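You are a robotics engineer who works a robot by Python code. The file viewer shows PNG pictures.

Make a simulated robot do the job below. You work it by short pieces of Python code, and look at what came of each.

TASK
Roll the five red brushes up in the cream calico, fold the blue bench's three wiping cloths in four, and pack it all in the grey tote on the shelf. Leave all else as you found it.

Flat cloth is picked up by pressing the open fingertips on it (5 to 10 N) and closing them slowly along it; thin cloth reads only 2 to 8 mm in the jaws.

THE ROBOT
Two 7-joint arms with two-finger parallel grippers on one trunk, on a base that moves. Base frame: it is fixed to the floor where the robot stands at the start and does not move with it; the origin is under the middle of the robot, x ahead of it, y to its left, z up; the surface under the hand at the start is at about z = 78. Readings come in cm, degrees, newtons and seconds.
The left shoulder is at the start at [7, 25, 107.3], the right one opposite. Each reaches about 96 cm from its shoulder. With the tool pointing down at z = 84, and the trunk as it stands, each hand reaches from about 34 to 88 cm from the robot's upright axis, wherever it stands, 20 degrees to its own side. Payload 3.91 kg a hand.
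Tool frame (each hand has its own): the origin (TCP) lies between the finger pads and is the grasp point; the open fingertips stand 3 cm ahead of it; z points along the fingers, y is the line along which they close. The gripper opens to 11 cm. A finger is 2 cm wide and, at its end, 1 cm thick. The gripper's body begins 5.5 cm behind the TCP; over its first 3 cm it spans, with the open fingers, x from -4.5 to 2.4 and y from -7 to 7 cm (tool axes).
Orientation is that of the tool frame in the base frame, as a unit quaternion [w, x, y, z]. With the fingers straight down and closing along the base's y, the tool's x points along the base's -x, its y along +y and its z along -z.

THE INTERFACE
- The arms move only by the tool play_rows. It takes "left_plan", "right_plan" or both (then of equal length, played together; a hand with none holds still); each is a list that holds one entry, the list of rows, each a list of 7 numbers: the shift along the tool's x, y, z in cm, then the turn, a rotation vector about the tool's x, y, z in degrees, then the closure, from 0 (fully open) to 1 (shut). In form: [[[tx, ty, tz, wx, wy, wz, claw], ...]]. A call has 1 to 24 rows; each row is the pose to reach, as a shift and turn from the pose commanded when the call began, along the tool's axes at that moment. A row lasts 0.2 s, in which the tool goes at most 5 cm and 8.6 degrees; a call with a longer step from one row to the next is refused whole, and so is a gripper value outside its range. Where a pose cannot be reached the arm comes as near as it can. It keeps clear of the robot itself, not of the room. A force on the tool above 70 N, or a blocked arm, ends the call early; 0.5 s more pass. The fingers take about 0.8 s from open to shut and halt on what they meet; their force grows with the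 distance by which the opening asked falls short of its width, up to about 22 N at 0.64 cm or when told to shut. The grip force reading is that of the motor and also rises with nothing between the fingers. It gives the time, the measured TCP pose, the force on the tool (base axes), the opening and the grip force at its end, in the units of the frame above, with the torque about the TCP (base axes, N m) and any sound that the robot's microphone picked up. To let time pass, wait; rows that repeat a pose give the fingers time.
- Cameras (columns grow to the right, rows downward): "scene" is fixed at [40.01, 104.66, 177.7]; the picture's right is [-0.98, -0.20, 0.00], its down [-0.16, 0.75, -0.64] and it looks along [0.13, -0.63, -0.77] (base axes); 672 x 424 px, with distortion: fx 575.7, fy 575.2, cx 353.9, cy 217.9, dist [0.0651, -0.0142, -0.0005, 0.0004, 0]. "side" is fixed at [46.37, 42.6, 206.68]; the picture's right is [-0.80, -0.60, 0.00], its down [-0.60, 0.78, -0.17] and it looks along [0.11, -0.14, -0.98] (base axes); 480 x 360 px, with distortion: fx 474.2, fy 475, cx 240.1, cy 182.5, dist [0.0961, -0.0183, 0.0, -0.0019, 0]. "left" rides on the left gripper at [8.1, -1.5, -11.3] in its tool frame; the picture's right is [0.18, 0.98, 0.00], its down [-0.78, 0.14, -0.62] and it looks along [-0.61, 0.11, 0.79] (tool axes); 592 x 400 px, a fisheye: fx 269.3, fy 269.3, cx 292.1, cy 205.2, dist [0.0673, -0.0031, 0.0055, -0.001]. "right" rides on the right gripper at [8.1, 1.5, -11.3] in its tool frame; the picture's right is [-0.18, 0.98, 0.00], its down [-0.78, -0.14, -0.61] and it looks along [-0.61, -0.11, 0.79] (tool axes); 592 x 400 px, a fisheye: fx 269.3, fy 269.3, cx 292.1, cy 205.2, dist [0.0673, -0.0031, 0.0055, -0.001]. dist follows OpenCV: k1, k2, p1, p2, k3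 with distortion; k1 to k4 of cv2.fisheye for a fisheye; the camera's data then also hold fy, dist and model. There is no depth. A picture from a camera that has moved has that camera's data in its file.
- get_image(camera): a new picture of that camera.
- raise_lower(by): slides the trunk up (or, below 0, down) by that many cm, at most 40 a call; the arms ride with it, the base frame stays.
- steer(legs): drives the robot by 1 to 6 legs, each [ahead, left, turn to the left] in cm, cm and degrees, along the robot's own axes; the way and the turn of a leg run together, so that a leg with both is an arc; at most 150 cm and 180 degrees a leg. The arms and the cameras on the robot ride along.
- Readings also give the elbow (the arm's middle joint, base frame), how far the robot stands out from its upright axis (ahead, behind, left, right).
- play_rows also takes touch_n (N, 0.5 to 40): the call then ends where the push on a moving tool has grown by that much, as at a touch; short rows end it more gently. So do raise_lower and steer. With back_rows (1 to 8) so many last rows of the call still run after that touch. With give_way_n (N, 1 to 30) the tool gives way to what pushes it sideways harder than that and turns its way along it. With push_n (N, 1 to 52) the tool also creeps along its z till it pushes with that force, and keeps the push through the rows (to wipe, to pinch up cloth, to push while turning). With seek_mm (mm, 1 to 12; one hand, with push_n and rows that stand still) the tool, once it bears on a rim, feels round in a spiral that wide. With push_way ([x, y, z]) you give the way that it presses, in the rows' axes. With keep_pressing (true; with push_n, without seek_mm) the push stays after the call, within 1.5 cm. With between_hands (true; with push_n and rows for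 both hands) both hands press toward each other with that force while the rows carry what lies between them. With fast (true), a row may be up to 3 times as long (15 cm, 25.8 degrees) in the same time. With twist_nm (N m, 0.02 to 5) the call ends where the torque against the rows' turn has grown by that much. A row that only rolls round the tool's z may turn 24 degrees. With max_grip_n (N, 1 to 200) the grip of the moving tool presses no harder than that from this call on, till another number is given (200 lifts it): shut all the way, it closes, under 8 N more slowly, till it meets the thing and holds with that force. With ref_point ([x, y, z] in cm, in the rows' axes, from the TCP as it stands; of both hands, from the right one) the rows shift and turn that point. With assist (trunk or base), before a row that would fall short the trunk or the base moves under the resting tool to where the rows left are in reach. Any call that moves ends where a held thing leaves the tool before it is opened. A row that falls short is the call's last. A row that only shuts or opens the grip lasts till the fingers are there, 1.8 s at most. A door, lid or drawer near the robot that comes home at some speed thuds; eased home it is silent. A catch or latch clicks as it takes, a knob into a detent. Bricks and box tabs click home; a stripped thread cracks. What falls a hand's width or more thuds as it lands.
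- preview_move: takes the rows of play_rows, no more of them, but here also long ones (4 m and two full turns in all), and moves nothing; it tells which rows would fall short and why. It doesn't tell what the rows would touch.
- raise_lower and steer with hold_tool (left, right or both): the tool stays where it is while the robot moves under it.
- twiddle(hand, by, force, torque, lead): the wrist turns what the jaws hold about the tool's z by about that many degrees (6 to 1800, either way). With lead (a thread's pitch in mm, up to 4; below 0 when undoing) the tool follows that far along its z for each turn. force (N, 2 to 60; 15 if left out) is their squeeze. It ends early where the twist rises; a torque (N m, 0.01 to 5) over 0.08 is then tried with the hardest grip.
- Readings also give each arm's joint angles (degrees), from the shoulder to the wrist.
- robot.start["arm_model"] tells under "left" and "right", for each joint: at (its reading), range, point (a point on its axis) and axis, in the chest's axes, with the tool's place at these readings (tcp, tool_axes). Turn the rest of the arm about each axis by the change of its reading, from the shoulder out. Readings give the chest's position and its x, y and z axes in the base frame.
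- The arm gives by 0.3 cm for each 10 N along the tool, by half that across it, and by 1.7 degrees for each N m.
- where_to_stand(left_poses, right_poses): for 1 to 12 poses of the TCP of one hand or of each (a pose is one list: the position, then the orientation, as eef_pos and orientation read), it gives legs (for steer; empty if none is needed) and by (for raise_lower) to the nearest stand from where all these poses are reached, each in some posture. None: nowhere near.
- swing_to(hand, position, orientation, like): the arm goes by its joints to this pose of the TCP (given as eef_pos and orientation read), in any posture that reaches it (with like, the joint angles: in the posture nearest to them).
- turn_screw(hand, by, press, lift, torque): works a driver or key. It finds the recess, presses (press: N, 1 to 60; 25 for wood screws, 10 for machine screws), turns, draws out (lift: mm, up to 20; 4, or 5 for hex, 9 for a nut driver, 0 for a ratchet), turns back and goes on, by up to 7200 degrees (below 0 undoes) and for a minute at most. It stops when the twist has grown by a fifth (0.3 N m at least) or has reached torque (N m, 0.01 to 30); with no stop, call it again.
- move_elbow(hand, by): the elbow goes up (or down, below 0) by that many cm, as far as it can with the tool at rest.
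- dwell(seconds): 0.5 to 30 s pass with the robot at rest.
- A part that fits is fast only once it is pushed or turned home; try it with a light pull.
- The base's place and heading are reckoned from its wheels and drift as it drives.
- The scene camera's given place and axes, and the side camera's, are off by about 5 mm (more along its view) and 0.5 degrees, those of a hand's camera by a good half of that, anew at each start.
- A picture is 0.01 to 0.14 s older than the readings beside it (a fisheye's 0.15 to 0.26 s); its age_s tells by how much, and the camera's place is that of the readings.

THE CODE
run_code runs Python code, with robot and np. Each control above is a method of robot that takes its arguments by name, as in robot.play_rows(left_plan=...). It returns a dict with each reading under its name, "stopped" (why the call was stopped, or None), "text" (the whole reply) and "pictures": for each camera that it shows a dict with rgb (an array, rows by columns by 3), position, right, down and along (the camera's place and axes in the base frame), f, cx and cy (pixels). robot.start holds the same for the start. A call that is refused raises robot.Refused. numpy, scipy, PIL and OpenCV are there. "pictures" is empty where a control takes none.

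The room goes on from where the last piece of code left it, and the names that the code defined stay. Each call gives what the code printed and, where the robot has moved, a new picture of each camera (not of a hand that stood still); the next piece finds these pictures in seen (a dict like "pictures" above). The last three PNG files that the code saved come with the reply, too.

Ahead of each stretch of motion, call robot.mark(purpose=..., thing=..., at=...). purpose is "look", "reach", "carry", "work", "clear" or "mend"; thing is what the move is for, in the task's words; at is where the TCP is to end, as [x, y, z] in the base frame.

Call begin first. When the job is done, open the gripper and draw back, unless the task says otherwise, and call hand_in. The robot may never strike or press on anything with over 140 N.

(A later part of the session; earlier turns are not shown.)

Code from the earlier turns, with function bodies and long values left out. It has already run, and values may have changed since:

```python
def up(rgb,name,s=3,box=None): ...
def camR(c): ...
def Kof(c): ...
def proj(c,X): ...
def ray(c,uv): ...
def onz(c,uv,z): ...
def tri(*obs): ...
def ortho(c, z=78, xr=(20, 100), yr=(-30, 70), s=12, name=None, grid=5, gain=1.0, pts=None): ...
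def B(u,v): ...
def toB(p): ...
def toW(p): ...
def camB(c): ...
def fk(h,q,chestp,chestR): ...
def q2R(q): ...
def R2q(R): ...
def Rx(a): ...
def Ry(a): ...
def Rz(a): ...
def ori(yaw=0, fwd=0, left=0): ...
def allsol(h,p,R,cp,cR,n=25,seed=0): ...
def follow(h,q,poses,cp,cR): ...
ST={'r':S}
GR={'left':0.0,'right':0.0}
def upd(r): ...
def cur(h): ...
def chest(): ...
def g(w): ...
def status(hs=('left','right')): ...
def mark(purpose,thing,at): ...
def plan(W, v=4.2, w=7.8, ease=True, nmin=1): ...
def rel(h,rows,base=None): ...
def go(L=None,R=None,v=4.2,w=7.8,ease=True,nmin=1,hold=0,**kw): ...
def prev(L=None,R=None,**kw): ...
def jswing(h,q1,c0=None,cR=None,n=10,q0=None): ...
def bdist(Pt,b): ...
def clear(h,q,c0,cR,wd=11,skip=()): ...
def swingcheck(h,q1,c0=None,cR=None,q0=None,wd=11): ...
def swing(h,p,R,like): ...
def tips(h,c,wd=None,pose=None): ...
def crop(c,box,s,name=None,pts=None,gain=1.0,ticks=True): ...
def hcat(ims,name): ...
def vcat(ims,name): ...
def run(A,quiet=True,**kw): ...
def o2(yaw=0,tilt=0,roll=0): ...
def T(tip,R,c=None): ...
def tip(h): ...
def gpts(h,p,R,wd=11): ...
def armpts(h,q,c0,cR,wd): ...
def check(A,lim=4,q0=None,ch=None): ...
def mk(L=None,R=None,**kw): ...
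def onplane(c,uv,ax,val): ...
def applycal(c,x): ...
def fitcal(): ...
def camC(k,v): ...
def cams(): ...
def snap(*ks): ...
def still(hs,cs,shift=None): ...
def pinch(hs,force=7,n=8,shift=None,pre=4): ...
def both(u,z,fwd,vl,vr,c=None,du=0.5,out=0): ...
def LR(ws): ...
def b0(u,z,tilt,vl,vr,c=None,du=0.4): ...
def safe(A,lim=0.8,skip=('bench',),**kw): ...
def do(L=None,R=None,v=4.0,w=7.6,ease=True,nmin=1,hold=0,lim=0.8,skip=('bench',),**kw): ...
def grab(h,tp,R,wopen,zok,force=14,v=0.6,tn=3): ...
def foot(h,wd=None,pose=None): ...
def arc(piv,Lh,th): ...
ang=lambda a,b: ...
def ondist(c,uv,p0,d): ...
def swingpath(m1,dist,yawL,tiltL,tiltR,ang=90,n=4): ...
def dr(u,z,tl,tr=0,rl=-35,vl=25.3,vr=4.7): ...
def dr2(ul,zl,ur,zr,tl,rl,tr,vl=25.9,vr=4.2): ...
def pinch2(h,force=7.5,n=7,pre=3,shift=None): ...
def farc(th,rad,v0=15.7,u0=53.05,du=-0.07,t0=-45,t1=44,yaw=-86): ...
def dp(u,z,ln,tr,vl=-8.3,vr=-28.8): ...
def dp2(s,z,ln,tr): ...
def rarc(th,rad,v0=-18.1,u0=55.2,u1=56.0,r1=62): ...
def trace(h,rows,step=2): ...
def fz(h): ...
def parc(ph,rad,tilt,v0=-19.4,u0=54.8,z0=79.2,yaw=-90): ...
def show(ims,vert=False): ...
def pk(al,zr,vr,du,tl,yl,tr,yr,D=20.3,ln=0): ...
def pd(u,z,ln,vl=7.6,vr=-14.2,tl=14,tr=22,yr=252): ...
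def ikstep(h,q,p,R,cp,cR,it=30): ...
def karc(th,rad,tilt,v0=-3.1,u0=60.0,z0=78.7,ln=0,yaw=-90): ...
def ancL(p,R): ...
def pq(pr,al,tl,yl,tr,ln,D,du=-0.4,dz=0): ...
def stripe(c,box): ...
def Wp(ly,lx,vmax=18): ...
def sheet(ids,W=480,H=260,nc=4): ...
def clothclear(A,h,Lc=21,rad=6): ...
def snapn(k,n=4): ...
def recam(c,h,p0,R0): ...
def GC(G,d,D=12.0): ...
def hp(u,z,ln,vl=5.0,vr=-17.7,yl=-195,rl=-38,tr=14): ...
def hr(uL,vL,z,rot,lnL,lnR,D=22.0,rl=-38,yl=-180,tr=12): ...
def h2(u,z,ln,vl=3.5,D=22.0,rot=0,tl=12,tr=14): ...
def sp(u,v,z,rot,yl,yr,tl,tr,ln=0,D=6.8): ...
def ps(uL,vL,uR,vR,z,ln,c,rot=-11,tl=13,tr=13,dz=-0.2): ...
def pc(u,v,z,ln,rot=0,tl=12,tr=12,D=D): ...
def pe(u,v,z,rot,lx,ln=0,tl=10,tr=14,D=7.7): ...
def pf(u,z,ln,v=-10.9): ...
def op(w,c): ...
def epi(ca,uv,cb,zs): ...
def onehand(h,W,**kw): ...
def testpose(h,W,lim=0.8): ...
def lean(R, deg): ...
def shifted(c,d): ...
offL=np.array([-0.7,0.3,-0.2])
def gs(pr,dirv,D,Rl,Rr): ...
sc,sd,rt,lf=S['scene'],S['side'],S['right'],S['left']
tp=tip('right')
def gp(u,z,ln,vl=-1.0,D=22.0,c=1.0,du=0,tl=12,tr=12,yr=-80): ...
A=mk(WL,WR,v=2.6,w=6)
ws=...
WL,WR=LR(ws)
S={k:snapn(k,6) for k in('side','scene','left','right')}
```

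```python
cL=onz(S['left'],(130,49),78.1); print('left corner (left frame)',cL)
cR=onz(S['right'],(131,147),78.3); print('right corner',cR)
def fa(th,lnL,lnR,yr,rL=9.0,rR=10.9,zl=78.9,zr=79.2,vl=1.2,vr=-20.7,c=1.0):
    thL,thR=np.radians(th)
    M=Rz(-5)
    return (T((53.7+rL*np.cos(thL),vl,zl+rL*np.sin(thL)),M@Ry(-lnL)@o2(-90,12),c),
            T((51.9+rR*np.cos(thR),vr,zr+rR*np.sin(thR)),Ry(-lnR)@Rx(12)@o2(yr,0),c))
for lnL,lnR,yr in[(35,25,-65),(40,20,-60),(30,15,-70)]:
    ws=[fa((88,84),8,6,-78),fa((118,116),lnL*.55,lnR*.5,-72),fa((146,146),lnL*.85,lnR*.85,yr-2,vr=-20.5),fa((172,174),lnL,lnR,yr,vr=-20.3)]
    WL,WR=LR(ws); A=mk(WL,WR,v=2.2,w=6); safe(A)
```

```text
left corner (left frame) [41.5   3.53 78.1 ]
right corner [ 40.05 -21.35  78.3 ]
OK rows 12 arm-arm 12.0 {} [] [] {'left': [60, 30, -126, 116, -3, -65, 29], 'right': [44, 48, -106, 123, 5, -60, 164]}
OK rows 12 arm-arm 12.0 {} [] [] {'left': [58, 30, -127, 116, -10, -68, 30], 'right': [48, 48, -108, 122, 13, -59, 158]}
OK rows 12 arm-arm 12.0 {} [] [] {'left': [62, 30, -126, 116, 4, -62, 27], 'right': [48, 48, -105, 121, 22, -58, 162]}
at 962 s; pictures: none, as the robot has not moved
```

```python
lnL,lnR,yr=38,24,-64
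ws=[fa((88,84),8,6,-78),fa((118,116),lnL*.55,lnR*.5,-72),fa((146,146),lnL*.85,lnR*.85,yr-2,vr=-20.5),fa((163,166),lnL,lnR,yr,vr=-20.4)]
WL,WR=LR(ws)
mark('work','fold the green wiping cloth in half',(43.2,1.9,83.8))
r=do(WL,WR,v=2.0,w=6); status(['left','right']); print(tip('left'),tip('right'))
S={k:snapn(k,6) for k in('side','scene','left','right')}
show([ortho(S['scene'],78.6,(36,60),(-28,8),24,None,2,1.6),ortho(S['side'],78.6,(36,60),(-28,8),24,None,2,1.4)])
show([crop(S['left'],(170,20,470,250),3,None,None,1.4),crop(S['right'],(170,20,470,250),3,None,None,1.3)])
```

```text
OK rows 13 arm-arm 12.0 {} [] [] {'left': [60, 30, -126, 118, -6, -68, 29], 'right': [46, 49, -106, 125, 8, -61, 162]}
left p [43.4   2.04 83.75] z [ 0.58 -0.26 -0.77] x [ 0.21  0.96 -0.17] w 0.19 gf 22.0 F [-0.4 -1.4  0.5] q [  60   30 -126  118   -6  -68   29] elb [ 42.  38. 116.]
right p [ 40.1  -20.95  84.44] z [ 0.4   0.21 -0.89] x [-0.47  0.88 -0.01] w 0.21 gf 22.0 F [-0.3  1.   1.8] q [ 37  50 -96 125   8 -62 156] elb [ 28. -60. 113.]
t 965.3 stopped None chest [  5.1  -5.3 134.5]
[45.15  1.25 81.44] [ 41.31 -20.32  81.76]
p177.png
p178.png
at 965 s; pictures: scene, right, left, side, p177.png, p178.png
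```

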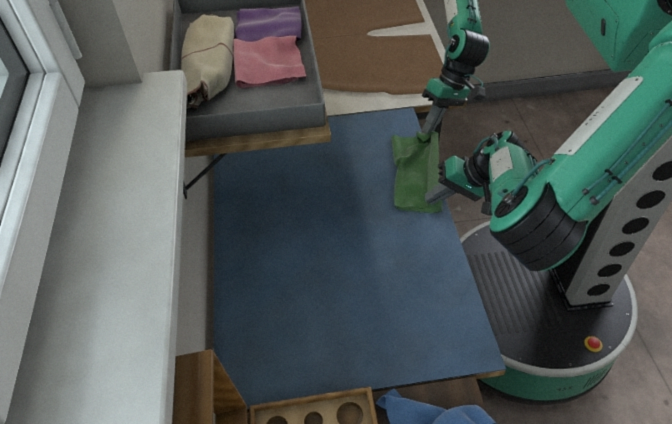

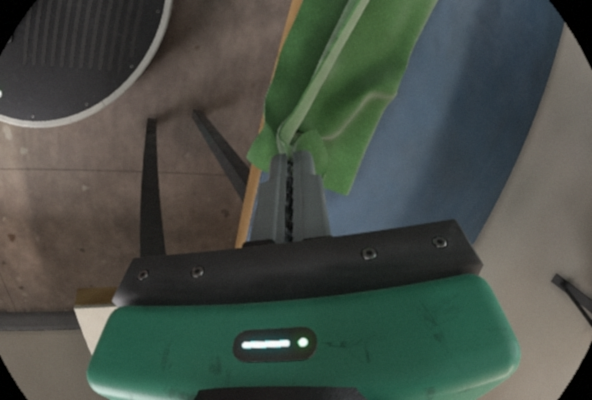

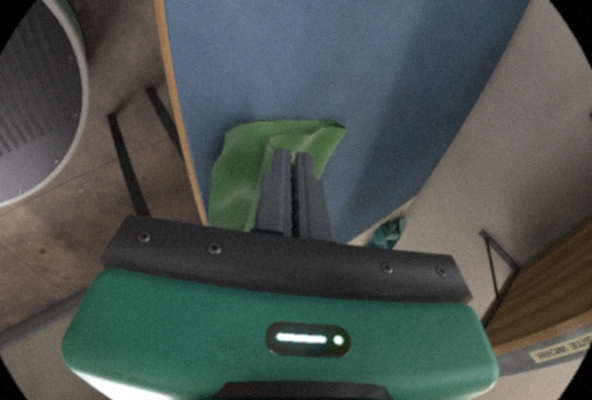

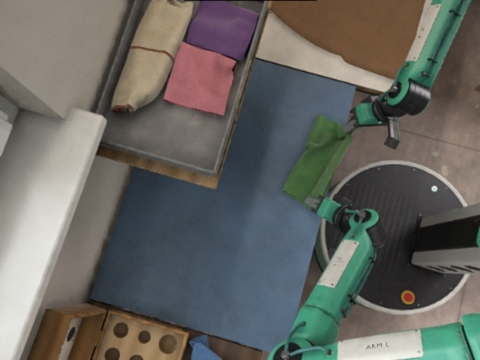

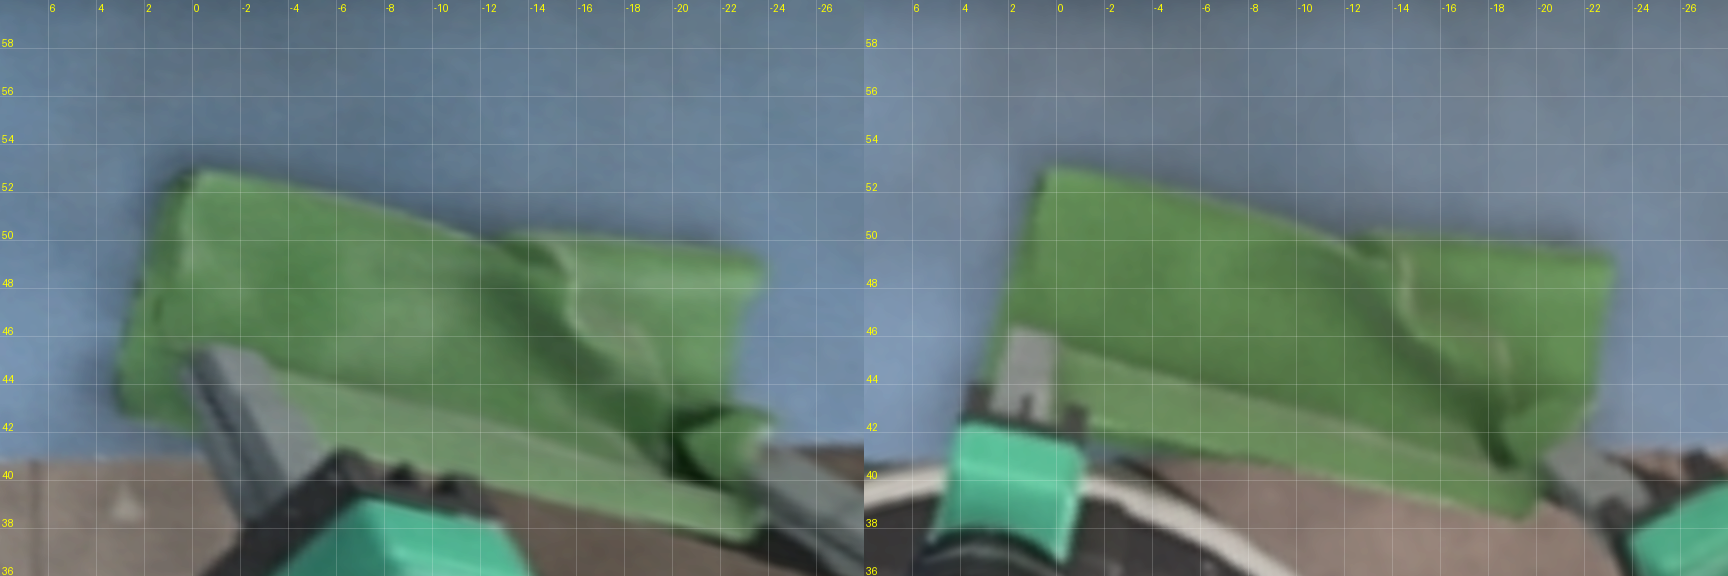

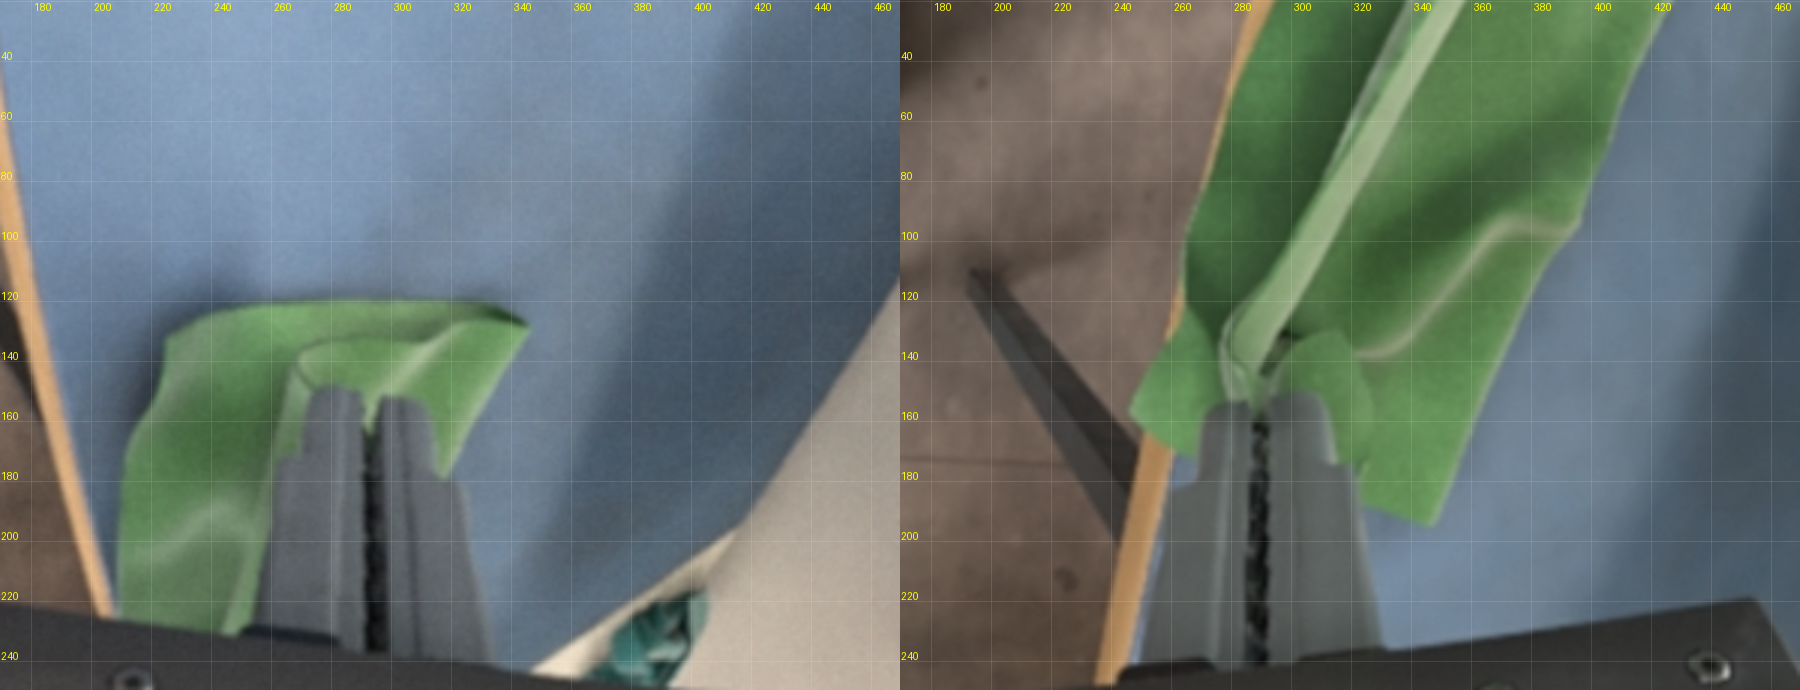

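```python
def fb(u,z,lnL,lnR,yr=-68,du=-1.5,vl=1.2,vr=-20.6,c=1.0):
    return (T((u,vl,z),Rz(-5)@Ry(-lnL)@o2(-90,12),c),T((u+du,vr,z+0.3),Ry(-lnR)@Rx(12)@o2(yr,0),c))
ws=[fb(48.5,86.5,32,22,du=-2.8),fb(55,87.5,26,20,-72,du=-1.8,vl=0.8,vr=-21),fb(60.5,84.5,24,22,-74,vl=0.3,vr=-21.6),fb(61.5,82.3,28,26,-74,vl=0.2,vr=-21.7),
    fb(57,82.6,38,32,-72,vl=0.5,vr=-21.3),fb(51,82.2,42,32,-68,du=-1.8,vl=1.0,vr=-20.8),fb(47,80.8,42,28,-65,du=-2.2,vl=1.3,vr=-20.4)]
WL,WR=LR(ws)
mark('mend','green wiping cloth, bring the crease to the middle',(45,2.1,83))
r=do(WL,WR,v=2.0,w=6); status(['left','right']); print(tip('left'),tip('right'))
S={k:snapn(k,6) for k in('side','scene','left','right')}
show([ortho(S['scene'],78.6,(36,60),(-28,8),24,None,2,1.6),ortho(S['side'],78.6,(36,60),(-28,8),24,None,2,1.4)])
show([crop(S['left'],(170,20,470,250),3,None,None,1.4),crop(S['right'],(170,20,470,250),3,None,None,1.3)])
```

```text
OK rows 21 arm-arm 12.5 {} [] [] {'left': [56, 32, -123, 115, -11, -67, 27], 'right': [35, 49, -91, 121, 7, -60, 153]}
left p [45.06  2.11 83.01] z [ 0.63 -0.26 -0.73] x [ 0.22  0.96 -0.15] w 0.19 gf 22.0 F [-0.2 -0.6  0.1] q [  57   31 -124  115  -10  -68   27] elb [ 41.  39. 115.]
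right p [ 43.46 -21.05  83.65] z [ 0.46  0.21 -0.87] x [-0.47  0.88 -0.03] w 0.21 gf 22.2 F [-0.4 -0.2  1.4] q [ 33  49 -89 121   7 -60 152] elb [ 26. -59. 111.]
t 970.0 stopped None chest [  5.1  -5.3 134.5]
[46.96  1.32 80.82] [ 44.83 -20.43  81.05]
p179.png
p180.png
at 970 s; pictures: scene, right, left, side, p179.png, p180.png
```

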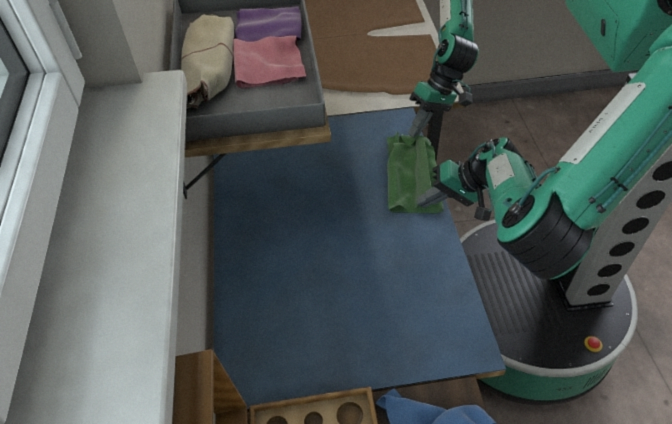

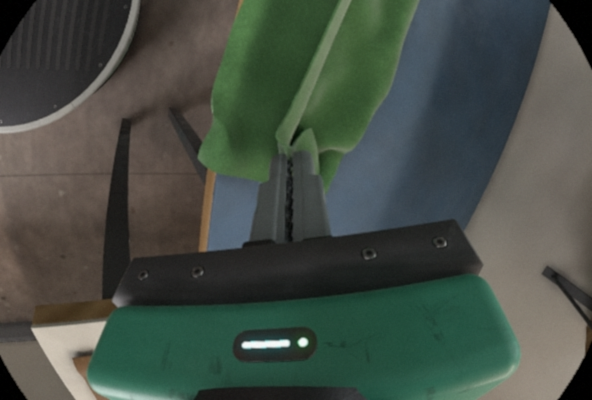

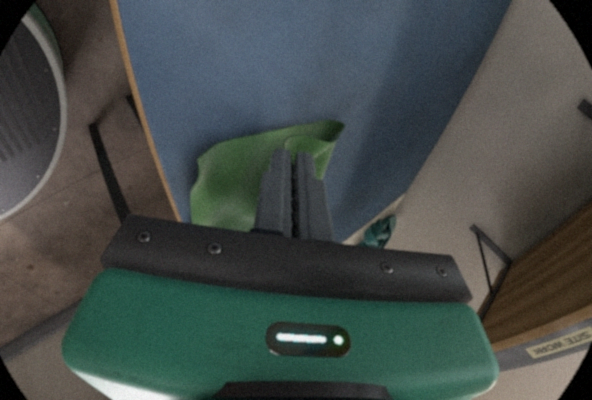

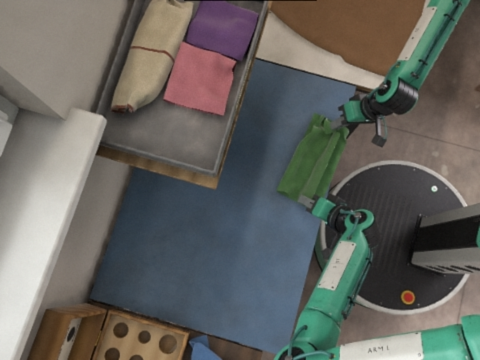

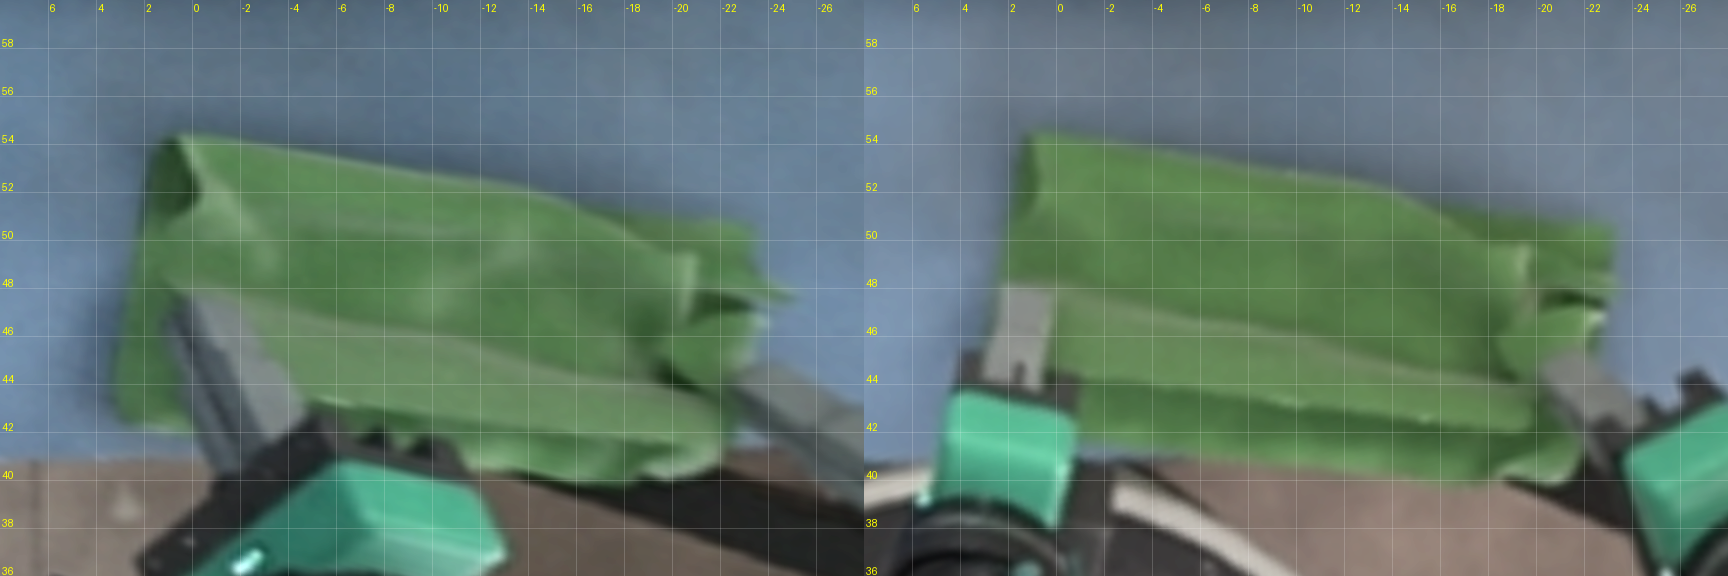

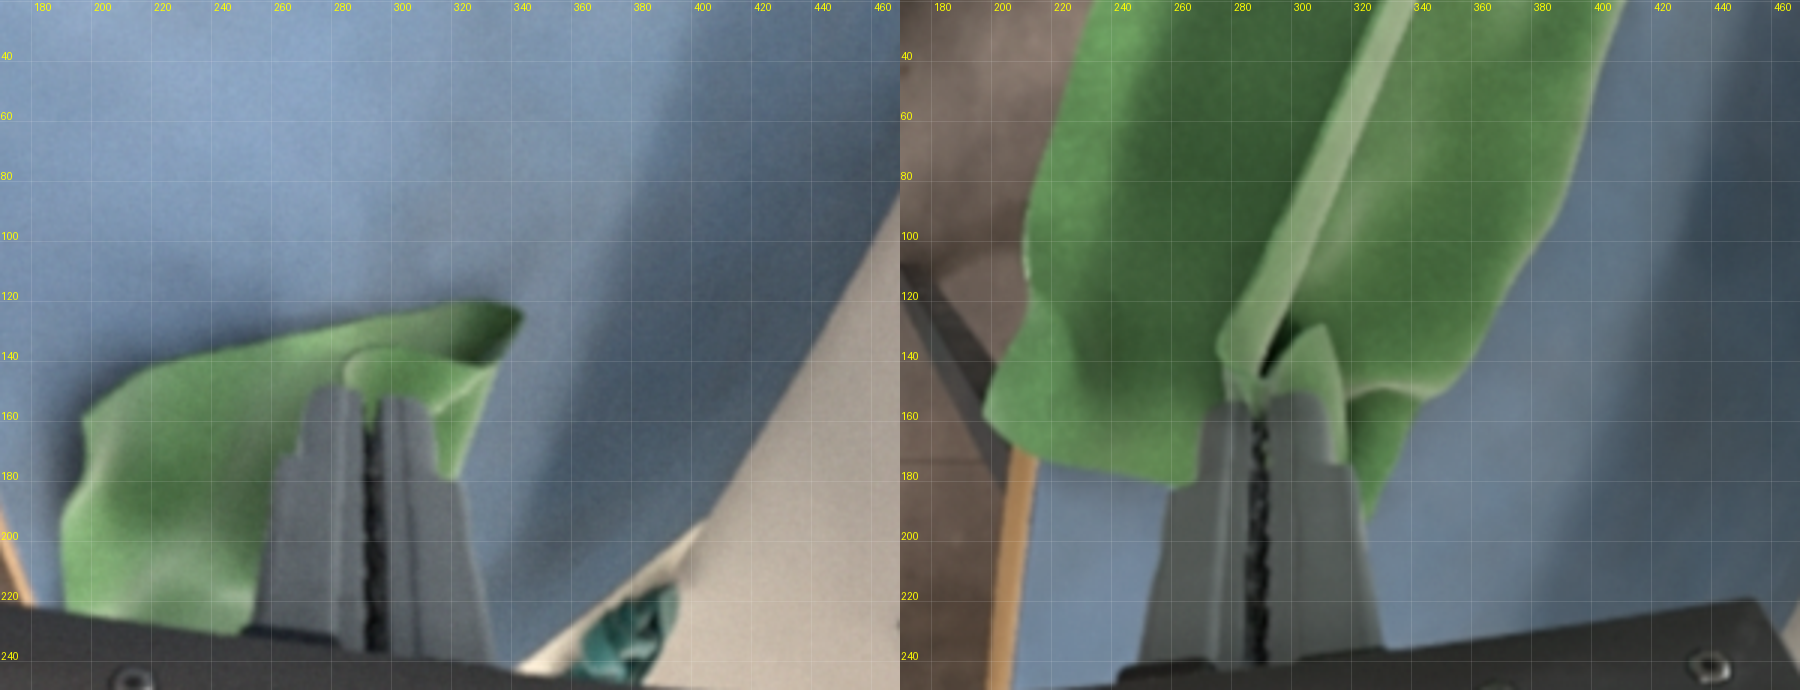

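```python
mark('work','fold the green wiping cloth in half',(43,2.2,81.5))
WL=[T((45.9,1.5,79.8),Rz(-5)@Ry(-46)@o2(-90,10),1.0),T((45.1,1.6,79.3),Rz(-5)@Ry(-50)@o2(-90,8),1.0)]
WR=[T((43.2,-20.3,80.1),Ry(-28)@Rx(12)@o2(-64,0),1.0),T((42.0,-20.2,79.7),Ry(-28)@Rx(12)@o2(-62,0),1.0)]
r=do(WL,WR,v=1.2,w=5)
Rl,Rr=cur('left')[1],cur('right')[1]; tl_,tr_=tip('left'),tip('right')
mark('clear','green wiping cloth',(39,3.5,87))
WL=[T(tl_+[0,0,0.5],Rl,g(1.2)),T(tl_-2.0*Rl[:,2]+[-0.6,0,0.2],Rl,g(1.4)),T(tl_-4*Rl[:,2]+[-1.0,0.2,0.2],Rl,g(1.6)),T((41,3,86.5),Rz(20)@Ry(-32)@o2(-90,6),g(3.0))]
WR=[T(tr_+[0,0,0.4],Rr,g(1.4)),T(tr_+[-1.2,-0.9,0.7],Rr,g(1.6)),T(tr_+[-2.4,-1.8,1.8],Rr,g(1.8)),T((41,-21,87),Ry(-12)@Rx(6)@o2(-35,0),g(3.0))]
r=do(WL,WR,v=1.6,w=7); status(['left','right'])
S={k:snapn(k,6) for k in('side','scene','left','right')}
show([ortho(S['scene'],78.6,(36,60),(-28,8),24,None,2,1.6),ortho(S['side'],78.6,(36,60),(-28,8),24,None,2,1.4)])
```

```text
OK rows 4 arm-arm 12.5 {} [] [] {'left': [51, 29, -125, 112, -21, -77, 30], 'right': [30, 49, -91, 121, 2, -60, 152]}
OK rows 9 arm-arm 10.1 {} [] [] {'left': [47, 29, -107, 126, 8, -99, 32], 'right': [47, 49, -94, 129, 33, -75, 122]}
left p [39.29  2.8  89.02] z [ 0.53  0.08 -0.84] x [-0.29  0.95 -0.08] w 2.9 gf 0.0 F [-0.6 -0.4  0.1] q [  47   28 -107  126    7  -99   33] elb [ 38.  37. 110.]
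right p [ 40.31 -21.37  89.97] z [ 0.21  0.1  -0.97] x [-0.81  0.57 -0.11] w 2.9 gf 0.1 F [-0.2 -0.3  0.7] q [ 47  49 -94 130  32 -74 122] elb [ 32. -59. 116.]
t 973.6 stopped None chest [  5.1  -5.3 134.6]
p181.png
at 974 s; pictures: scene, right, left, side, p181.png
```

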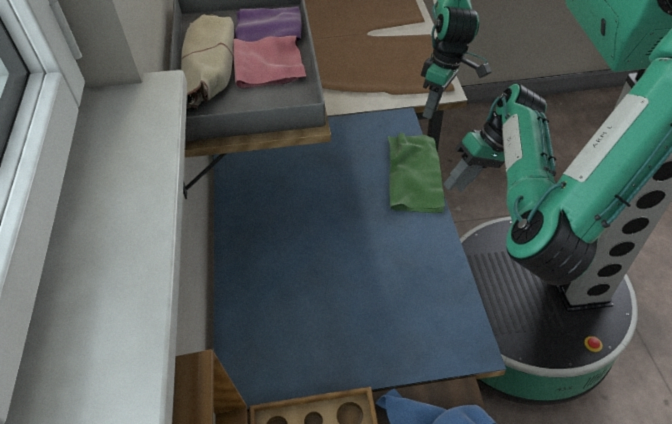

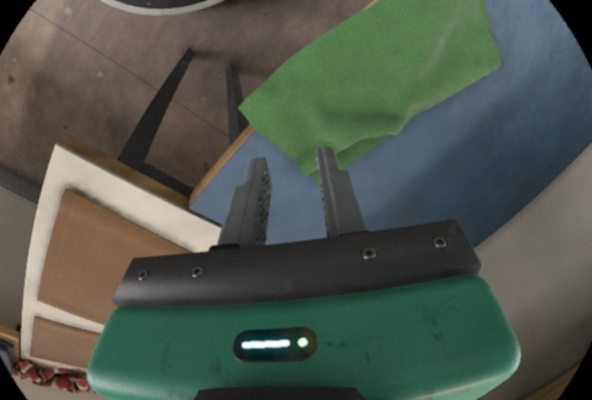

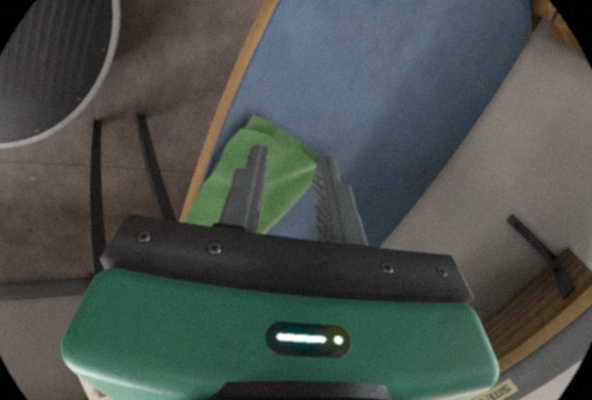

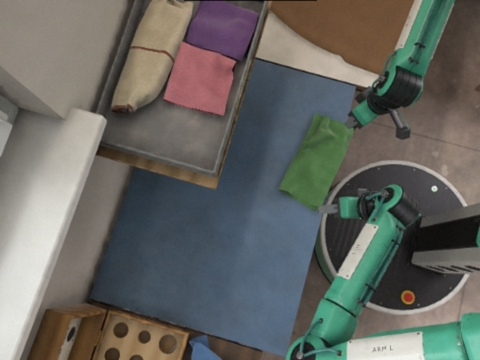

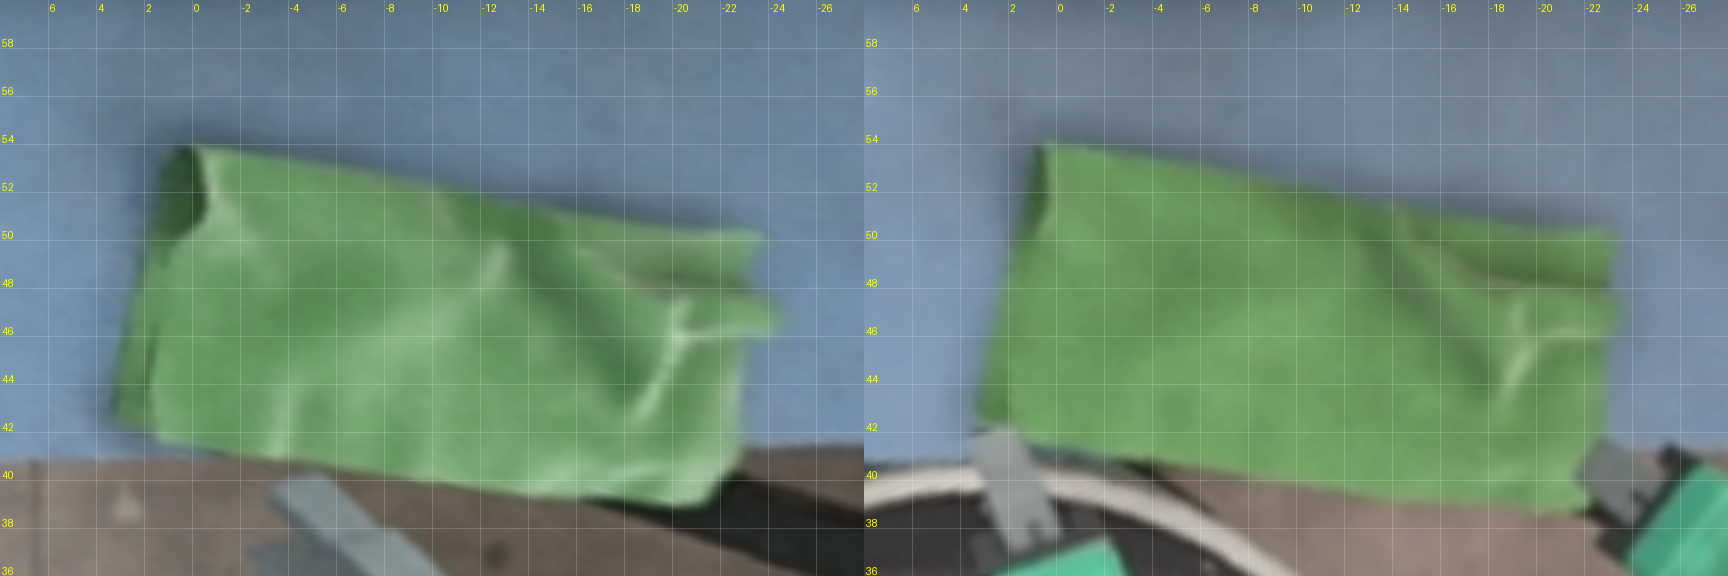

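```python
def nf(L,R,c,tl=12,tr=12,rot=-8,lnL=0,lnR=0):
    M=Rz(rot)
    return T(L,M@Rx(lnL)@o2(-180,tl),c),T(R,M@Rx(lnR)@o2(0,tr),c)
WL=[T((46,7,90),Ry(-14)@o2(-105,8),g(3.8)),T((51,4,89),o2(-150,10),g(4.4))]
WR=[T((42,-18,89),Ry(-10)@o2(-25,0),g(3.8)),T((42,-11,88),o2(-14,12),g(4.4))]
a,b=nf((52,-1.0,85),(43,-3,85),g(4.6)); WL.append(a); WR.append(b)
a,b=nf((51.7,-1.2,82),(43.7,-0.5,82.3),g(4.6)); WL.append(a); WR.append(b)
A=mk(WL,WR,v=3.2,w=7.8); ok=safe(A); trace('left',A['left'],3); trace('right',A['right'],3)
```

```text
OK rows 19 arm-arm 3.3 {} [] [] {'left': [74, 16, -116, 88, 86, -64, -114], 'right': [52, 11, -101, 102, 38, -86, 107]}
0 tip [41.5  3.8 87.1] elb [ 38.2  38.4 111.3] wr [ 30.3   2.6 106. ] [  49   31 -107  127   10  -95   29] 0.0
3 tip [44.5  6.6 89.5] elb [ 39.2  44.3 119.3] wr [ 37.2   8.4 110.2] [  62   41 -107  129   30  -76    5] 0.0
6 tip [47.2  6.8 89.9] elb [ 41.2  44.6 124.4] wr [ 44.3  10.  111.5] [  72   42 -110  122   52  -63  -24] 0.0
9 tip [49.9  5.3 89.5] elb [ 44.6  41.2 127. ] wr [ 50.8   8.2 111.3] [  78   36 -113  111   72  -59  -55] 0.0
12 tip [51.3  3.2 88.7] elb [ 47.1  36.9 127.1] wr [ 54.9   4.8 110.3] [  79   29 -114  102   85  -62  -82] 0.0
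15 tip [51.9 -0.3 86.5] elb [ 49.   31.5 125.6] wr [ 56.3  -0.3 108. ] [  78   20 -115   94   87  -65 -104] 0.0
18 tip [51.7 -1.2 82. ] elb [ 48.9  28.9 122.9] wr [ 56.2  -1.8 103.5] [  74   16 -116   88   86  -64 -114] 0.02
0 tip [ 41.1 -20.8  87.4] elb [ 32.4 -59.1 115.5] wr [ 36.7 -22.9 108.8] [ 48  48 -94 129  34 -76 121] 0.01
3 tip [ 41.9 -19.2  88.7] elb [ 35.4 -56.6 115.4] wr [ 37.9 -20.  110.4] [ 52  43 -95 128  38 -82 118] 0.0
6 tip [ 42.  -16.9  88.9] elb [ 37.9 -53.5 114.7] wr [ 38.1 -16.7 110.6] [ 53  38 -96 127  39 -87 116] 0.01
9 tip [ 42.  -13.6  88.5] elb [ 40.  -49.7 113.6] wr [ 37.8 -12.9 110.1] [ 54  31 -98 124  39 -90 114] 0.0
12 tip [42.  -9.8 87.7] elb [ 41.7 -45.4 112.6] wr [ 37.6  -8.7 109.3] [ 54  25 -99 120  39 -91 112] 0.0
15 tip [42.6 -5.1 86.1] elb [ 42.7 -41.  111.4] wr [ 38.1  -4.4 107.6] [  54   18 -100  113   39  -90  109] 0.0
18 tip [43.7 -0.5 82.3] elb [ 42.6 -36.3 109.7] wr [ 39.2   0.1 103.8] [  52   11 -101  102   38  -86  107] 0.02
at 974 s; pictures: none, as the robot has not moved
```

```python
mark('reach','green wiping cloth, both layers at its left end',(43.1,-0.4,81.4))
r=run(A); status(['left','right']); print(tip('left'),tip('right'))
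S={k:snapn(k,6) for k in('side','scene','left','right')}
def feet(h,w=None):
    p,R=cur(h); w=w or ST['r'][h+'_gripper_width']; t=tip(h)
    return [t+R[:,0]*a+R[:,1]*b for b in(w/2,w/2+1,-w/2,-w/2-1) for a in(1,-1)]
show([ortho(S['left'],78.6,(40,58),(-10,7),45,None,1,1.4,feet('left')),ortho(S['right'],78.7,(38,56),(-10,7),45,None,1,1.3,feet('right'))])
```

```text
left p [52.36 -1.28 84.96] z [-0.2   0.03 -0.98] x [ 0.97 -0.14 -0.2 ] w 4.58 gf 0.0 F [-0.3 -0.3 -0.1] q [  73   17 -114   89   84  -65 -113] elb [ 49.  30. 122.]
right p [43.16 -0.3  85.14] z [ 0.2  -0.03 -0.98] x [-0.97  0.14 -0.21] w 4.41 gf 0.0 F [-0.3 -0.5  0.8] q [  52   11 -101  103   37  -86  107] elb [ 42. -36. 110.]
t 977.9 stopped None chest [  5.2  -5.2 134.5]
[51.75 -1.2  82.02] [43.77 -0.38 82.2 ]
p182.png
at 978 s; pictures: scene, right, left, side, p182.png
```

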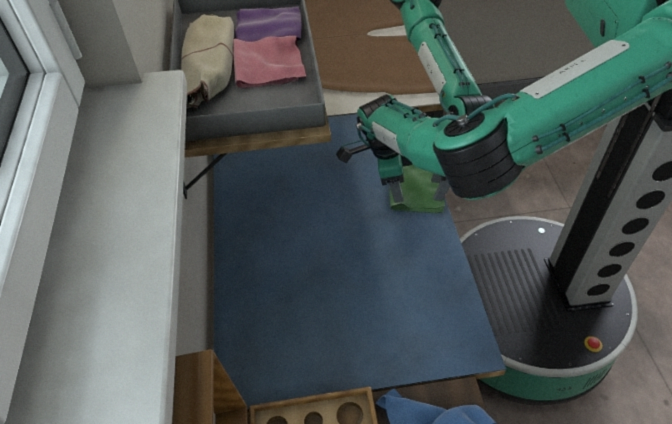

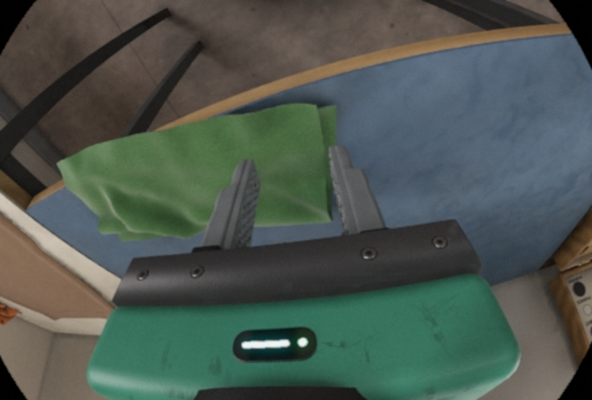

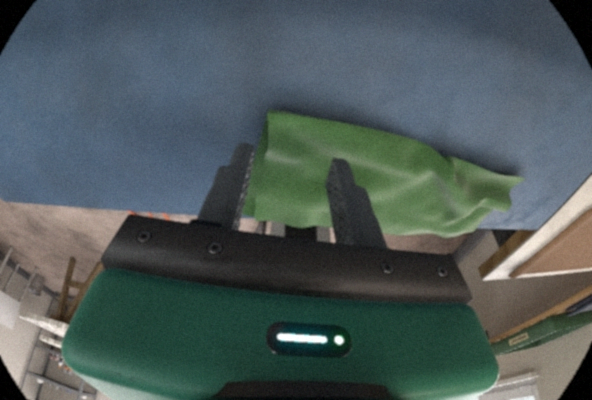

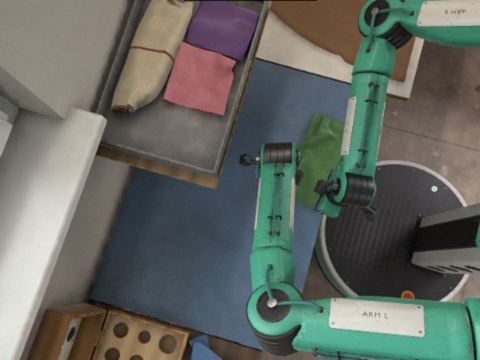

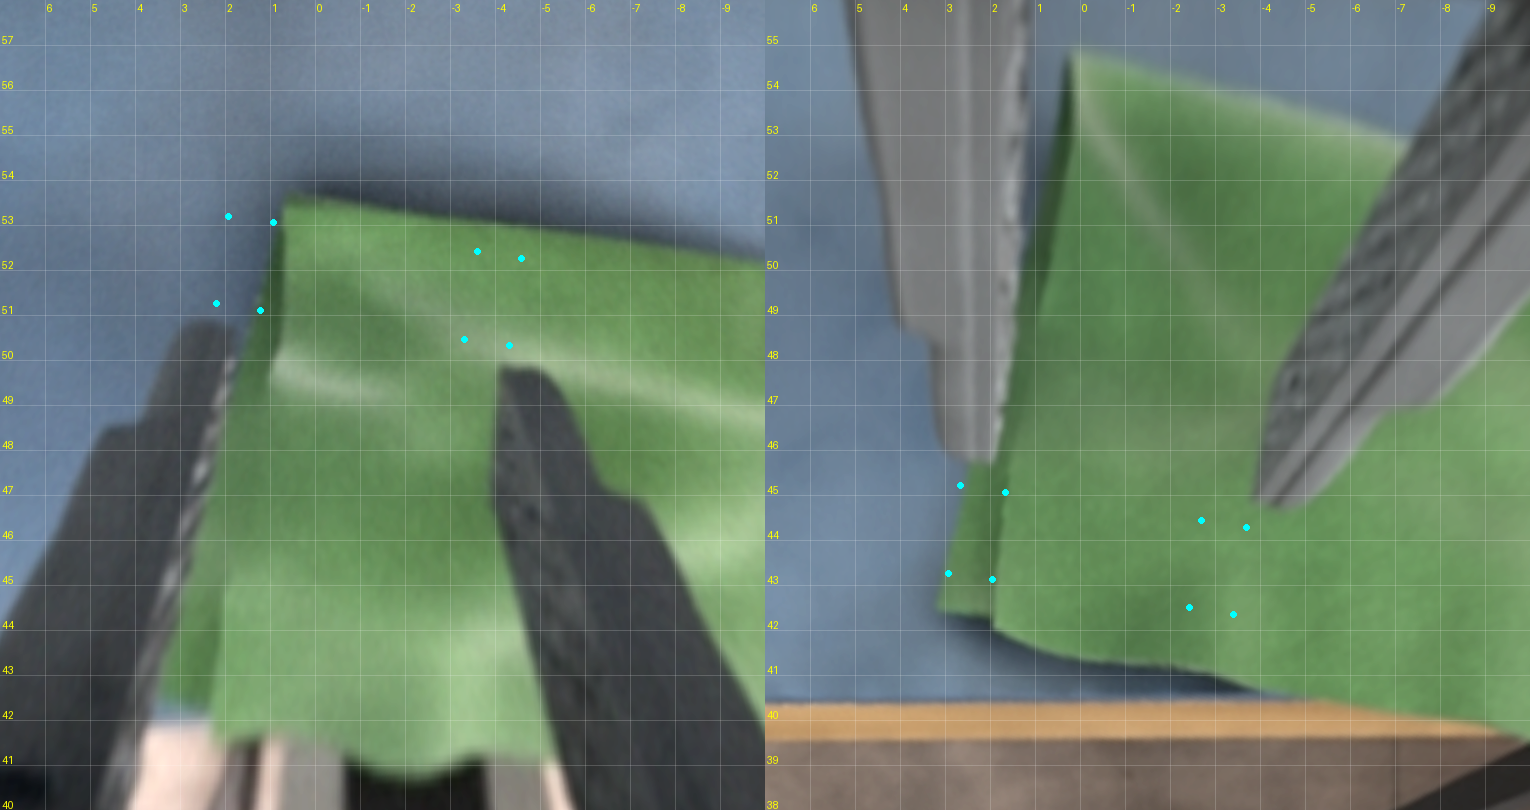

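```python
a,b=nf((51.6,-2.15,78.75),(43.55,-0.5,79.0),g(4.6))
r=do([a],[b],v=1.5); status(['left','right'])
hs=['left','right']
mark('work','pinch the green wiping cloth at its end',(43.1,-0.4,81.3))
cs={h:[(GR[h],0)]*4+[(GR[h]+(1-GR[h])*k/8,k/8) for k in range(1,9)]+[(1.0,1)]*2 for h in hs}
r=run(still(hs,cs),push_n=8.5,max_grip_n=200); status(hs)
S={k:snapn(k,4) for k in('scene','left','right')}
show([crop(S['left'],(200,70,420,250),3.6,None,None,1.4),crop(S['right'],(180,70,400,250),3.6,None,None,1.3),crop(S['scene'],(380,170,455,225),6,None,None,1.7)])
```

```text
OK rows 4 arm-arm 3.3 {} [] [] {'left': [69, 14, -115, 83, 83, -64, -115], 'right': [50, 11, -102, 99, 35, -83, 106]}
left p [52.2  -2.21 81.71] z [-0.2   0.03 -0.98] x [ 0.97 -0.14 -0.2 ] w 4.58 gf 0.0 F [ 0.1 -0.6  0.1] q [  69   15 -115   84   82  -64 -114] elb [ 48.  28. 120.]
right p [42.87 -0.45 81.89] z [ 0.21 -0.03 -0.98] x [-0.97  0.13 -0.21] w 4.41 gf 0.0 F [-0.4 -0.5  0.9] q [  50   11 -103  100   35  -83  107] elb [ 42. -36. 109.]
t 979.4 stopped None chest [  5.2  -5.2 134.5]
left p [52.01 -2.3  81.21] z [-0.2   0.03 -0.98] x [ 0.97 -0.13 -0.21] w 0.73 gf 19.0 F [-2.  -0.9  9.5] q [  68   14 -115   83   82  -64 -114] elb [ 48.  28. 119.]
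right p [43.01 -0.35 81.45] z [ 0.21 -0.02 -0.98] x [-0.97  0.14 -0.21] w 0.82 gf 20.2 F [-1.4 -0.6  9.7] q [  49   11 -102   98   35  -82  106] elb [ 41. -36. 108.]
t 982.8 stopped None chest [  5.   -5.3 134.5]
p183.png
at 983 s; pictures: scene, right, left, side
```

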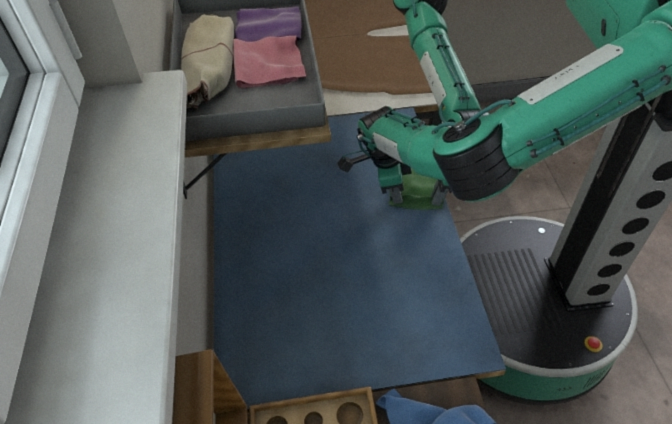

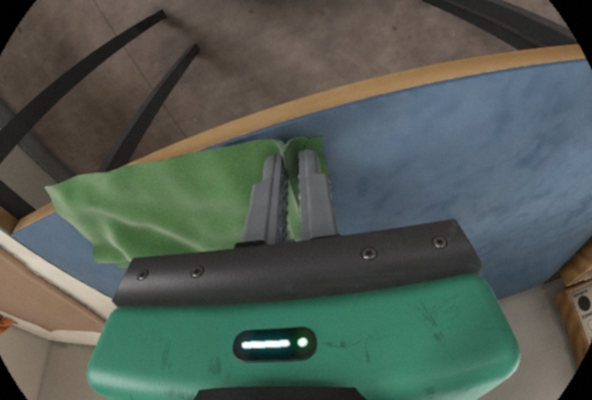

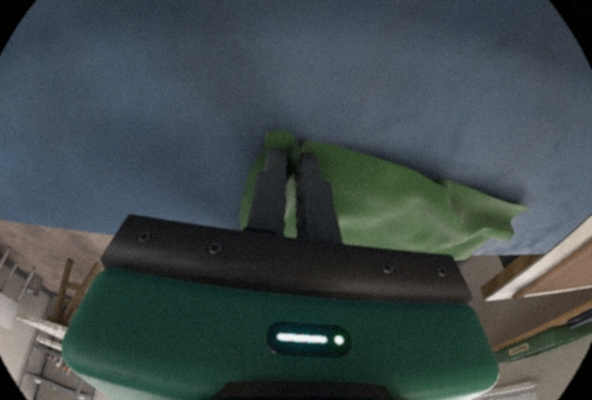

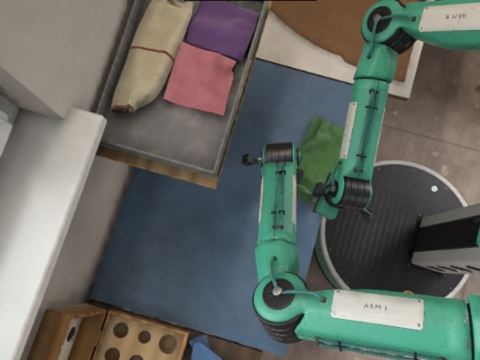

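```python
tL,tR=tip('left'),tip('right'); dv=tL-offL-tR; print(tL,tR,dv,np.linalg.norm(dv[:2]),np.degrees(np.arctan2(dv[1],dv[0])))
D2=float(np.linalg.norm(dv[:2])); ROT0=float(np.degrees(np.arctan2(dv[1],dv[0])))-90
def hp2(u,v,z,rot,ln=0,tl=12,tr=12,D=None,c=1.0,dz=-0.2):
    # rot=0: side by side, left at +v; ln leans the wrists to the short-end side (-u when rot=0)
    D=D2 if D is None else D
    M=Rz(rot); cc=np.array([u,v,z]); d=M@np.array([0,D/2,0]); Mo=Rz(rot+(-98-ROT0))
    return T(cc+d+[-0.7,0.3,dz],Mo@Ry(-ln)@o2(-90,tl),c),T(cc-d,Mo@Ry(-ln)@o2(90,tr),c)
c0=(tL-offL+tR)/2; print(c0,ROT0)
WL,WR=LR([hp2(c0[0],c0[1]-0.3,81.5,ROT0),hp2(c0[0]+0.3,c0[1]-1.5,86,ROT0+4)])
mark('carry','green wiping cloth into the grey tote',(43.3,-2,89))
r=do(WL,WR,v=2.2); status(hs)
S={k:snapn(k,6) for k in('scene','left','right')}
show([crop(S['left'],(200,40,420,250),3.5,None,None,1.7),crop(S['right'],(180,40,400,250),3.5,None,None,1.4),crop(S['scene'],(380,150,455,215),6,None,None,1.7)])
```

```text
[51.4  -2.2  78.27] [43.63 -0.43 78.52] [ 8.47 -2.07 -0.04] 8.717294704508362 -13.762448848631875
[47.87 -1.46 78.5 ] -103.76244884863188
OK rows 5 arm-arm 3.2 {} [] [] {'left': [74, 16, -111, 90, 86, -68, -108], 'right': [55, 14, -100, 109, 40, -88, 104]}
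left p [52.46 -3.29 88.49] z [-0.21  0.01 -0.98] x [ 0.98 -0.07 -0.21] w 0.38 gf 21.9 F [-0.5 -0.6  0.1] q [  74   17 -111   91   85  -68 -108] elb [ 49.  29. 123.]
right p [43.36 -2.24 88.64] z [ 0.21 -0.02 -0.98] x [-0.98  0.06 -0.21] w 0.53 gf 14.0 F [ 0.9 -0.2  0.6] q [  55   14 -100  109   40  -88  104] elb [ 43. -38. 112.]
t 984.5 stopped None chest [  5.2  -5.2 134.5]
p184.png
at 985 s; pictures: scene, right, left, side, p184.png
```

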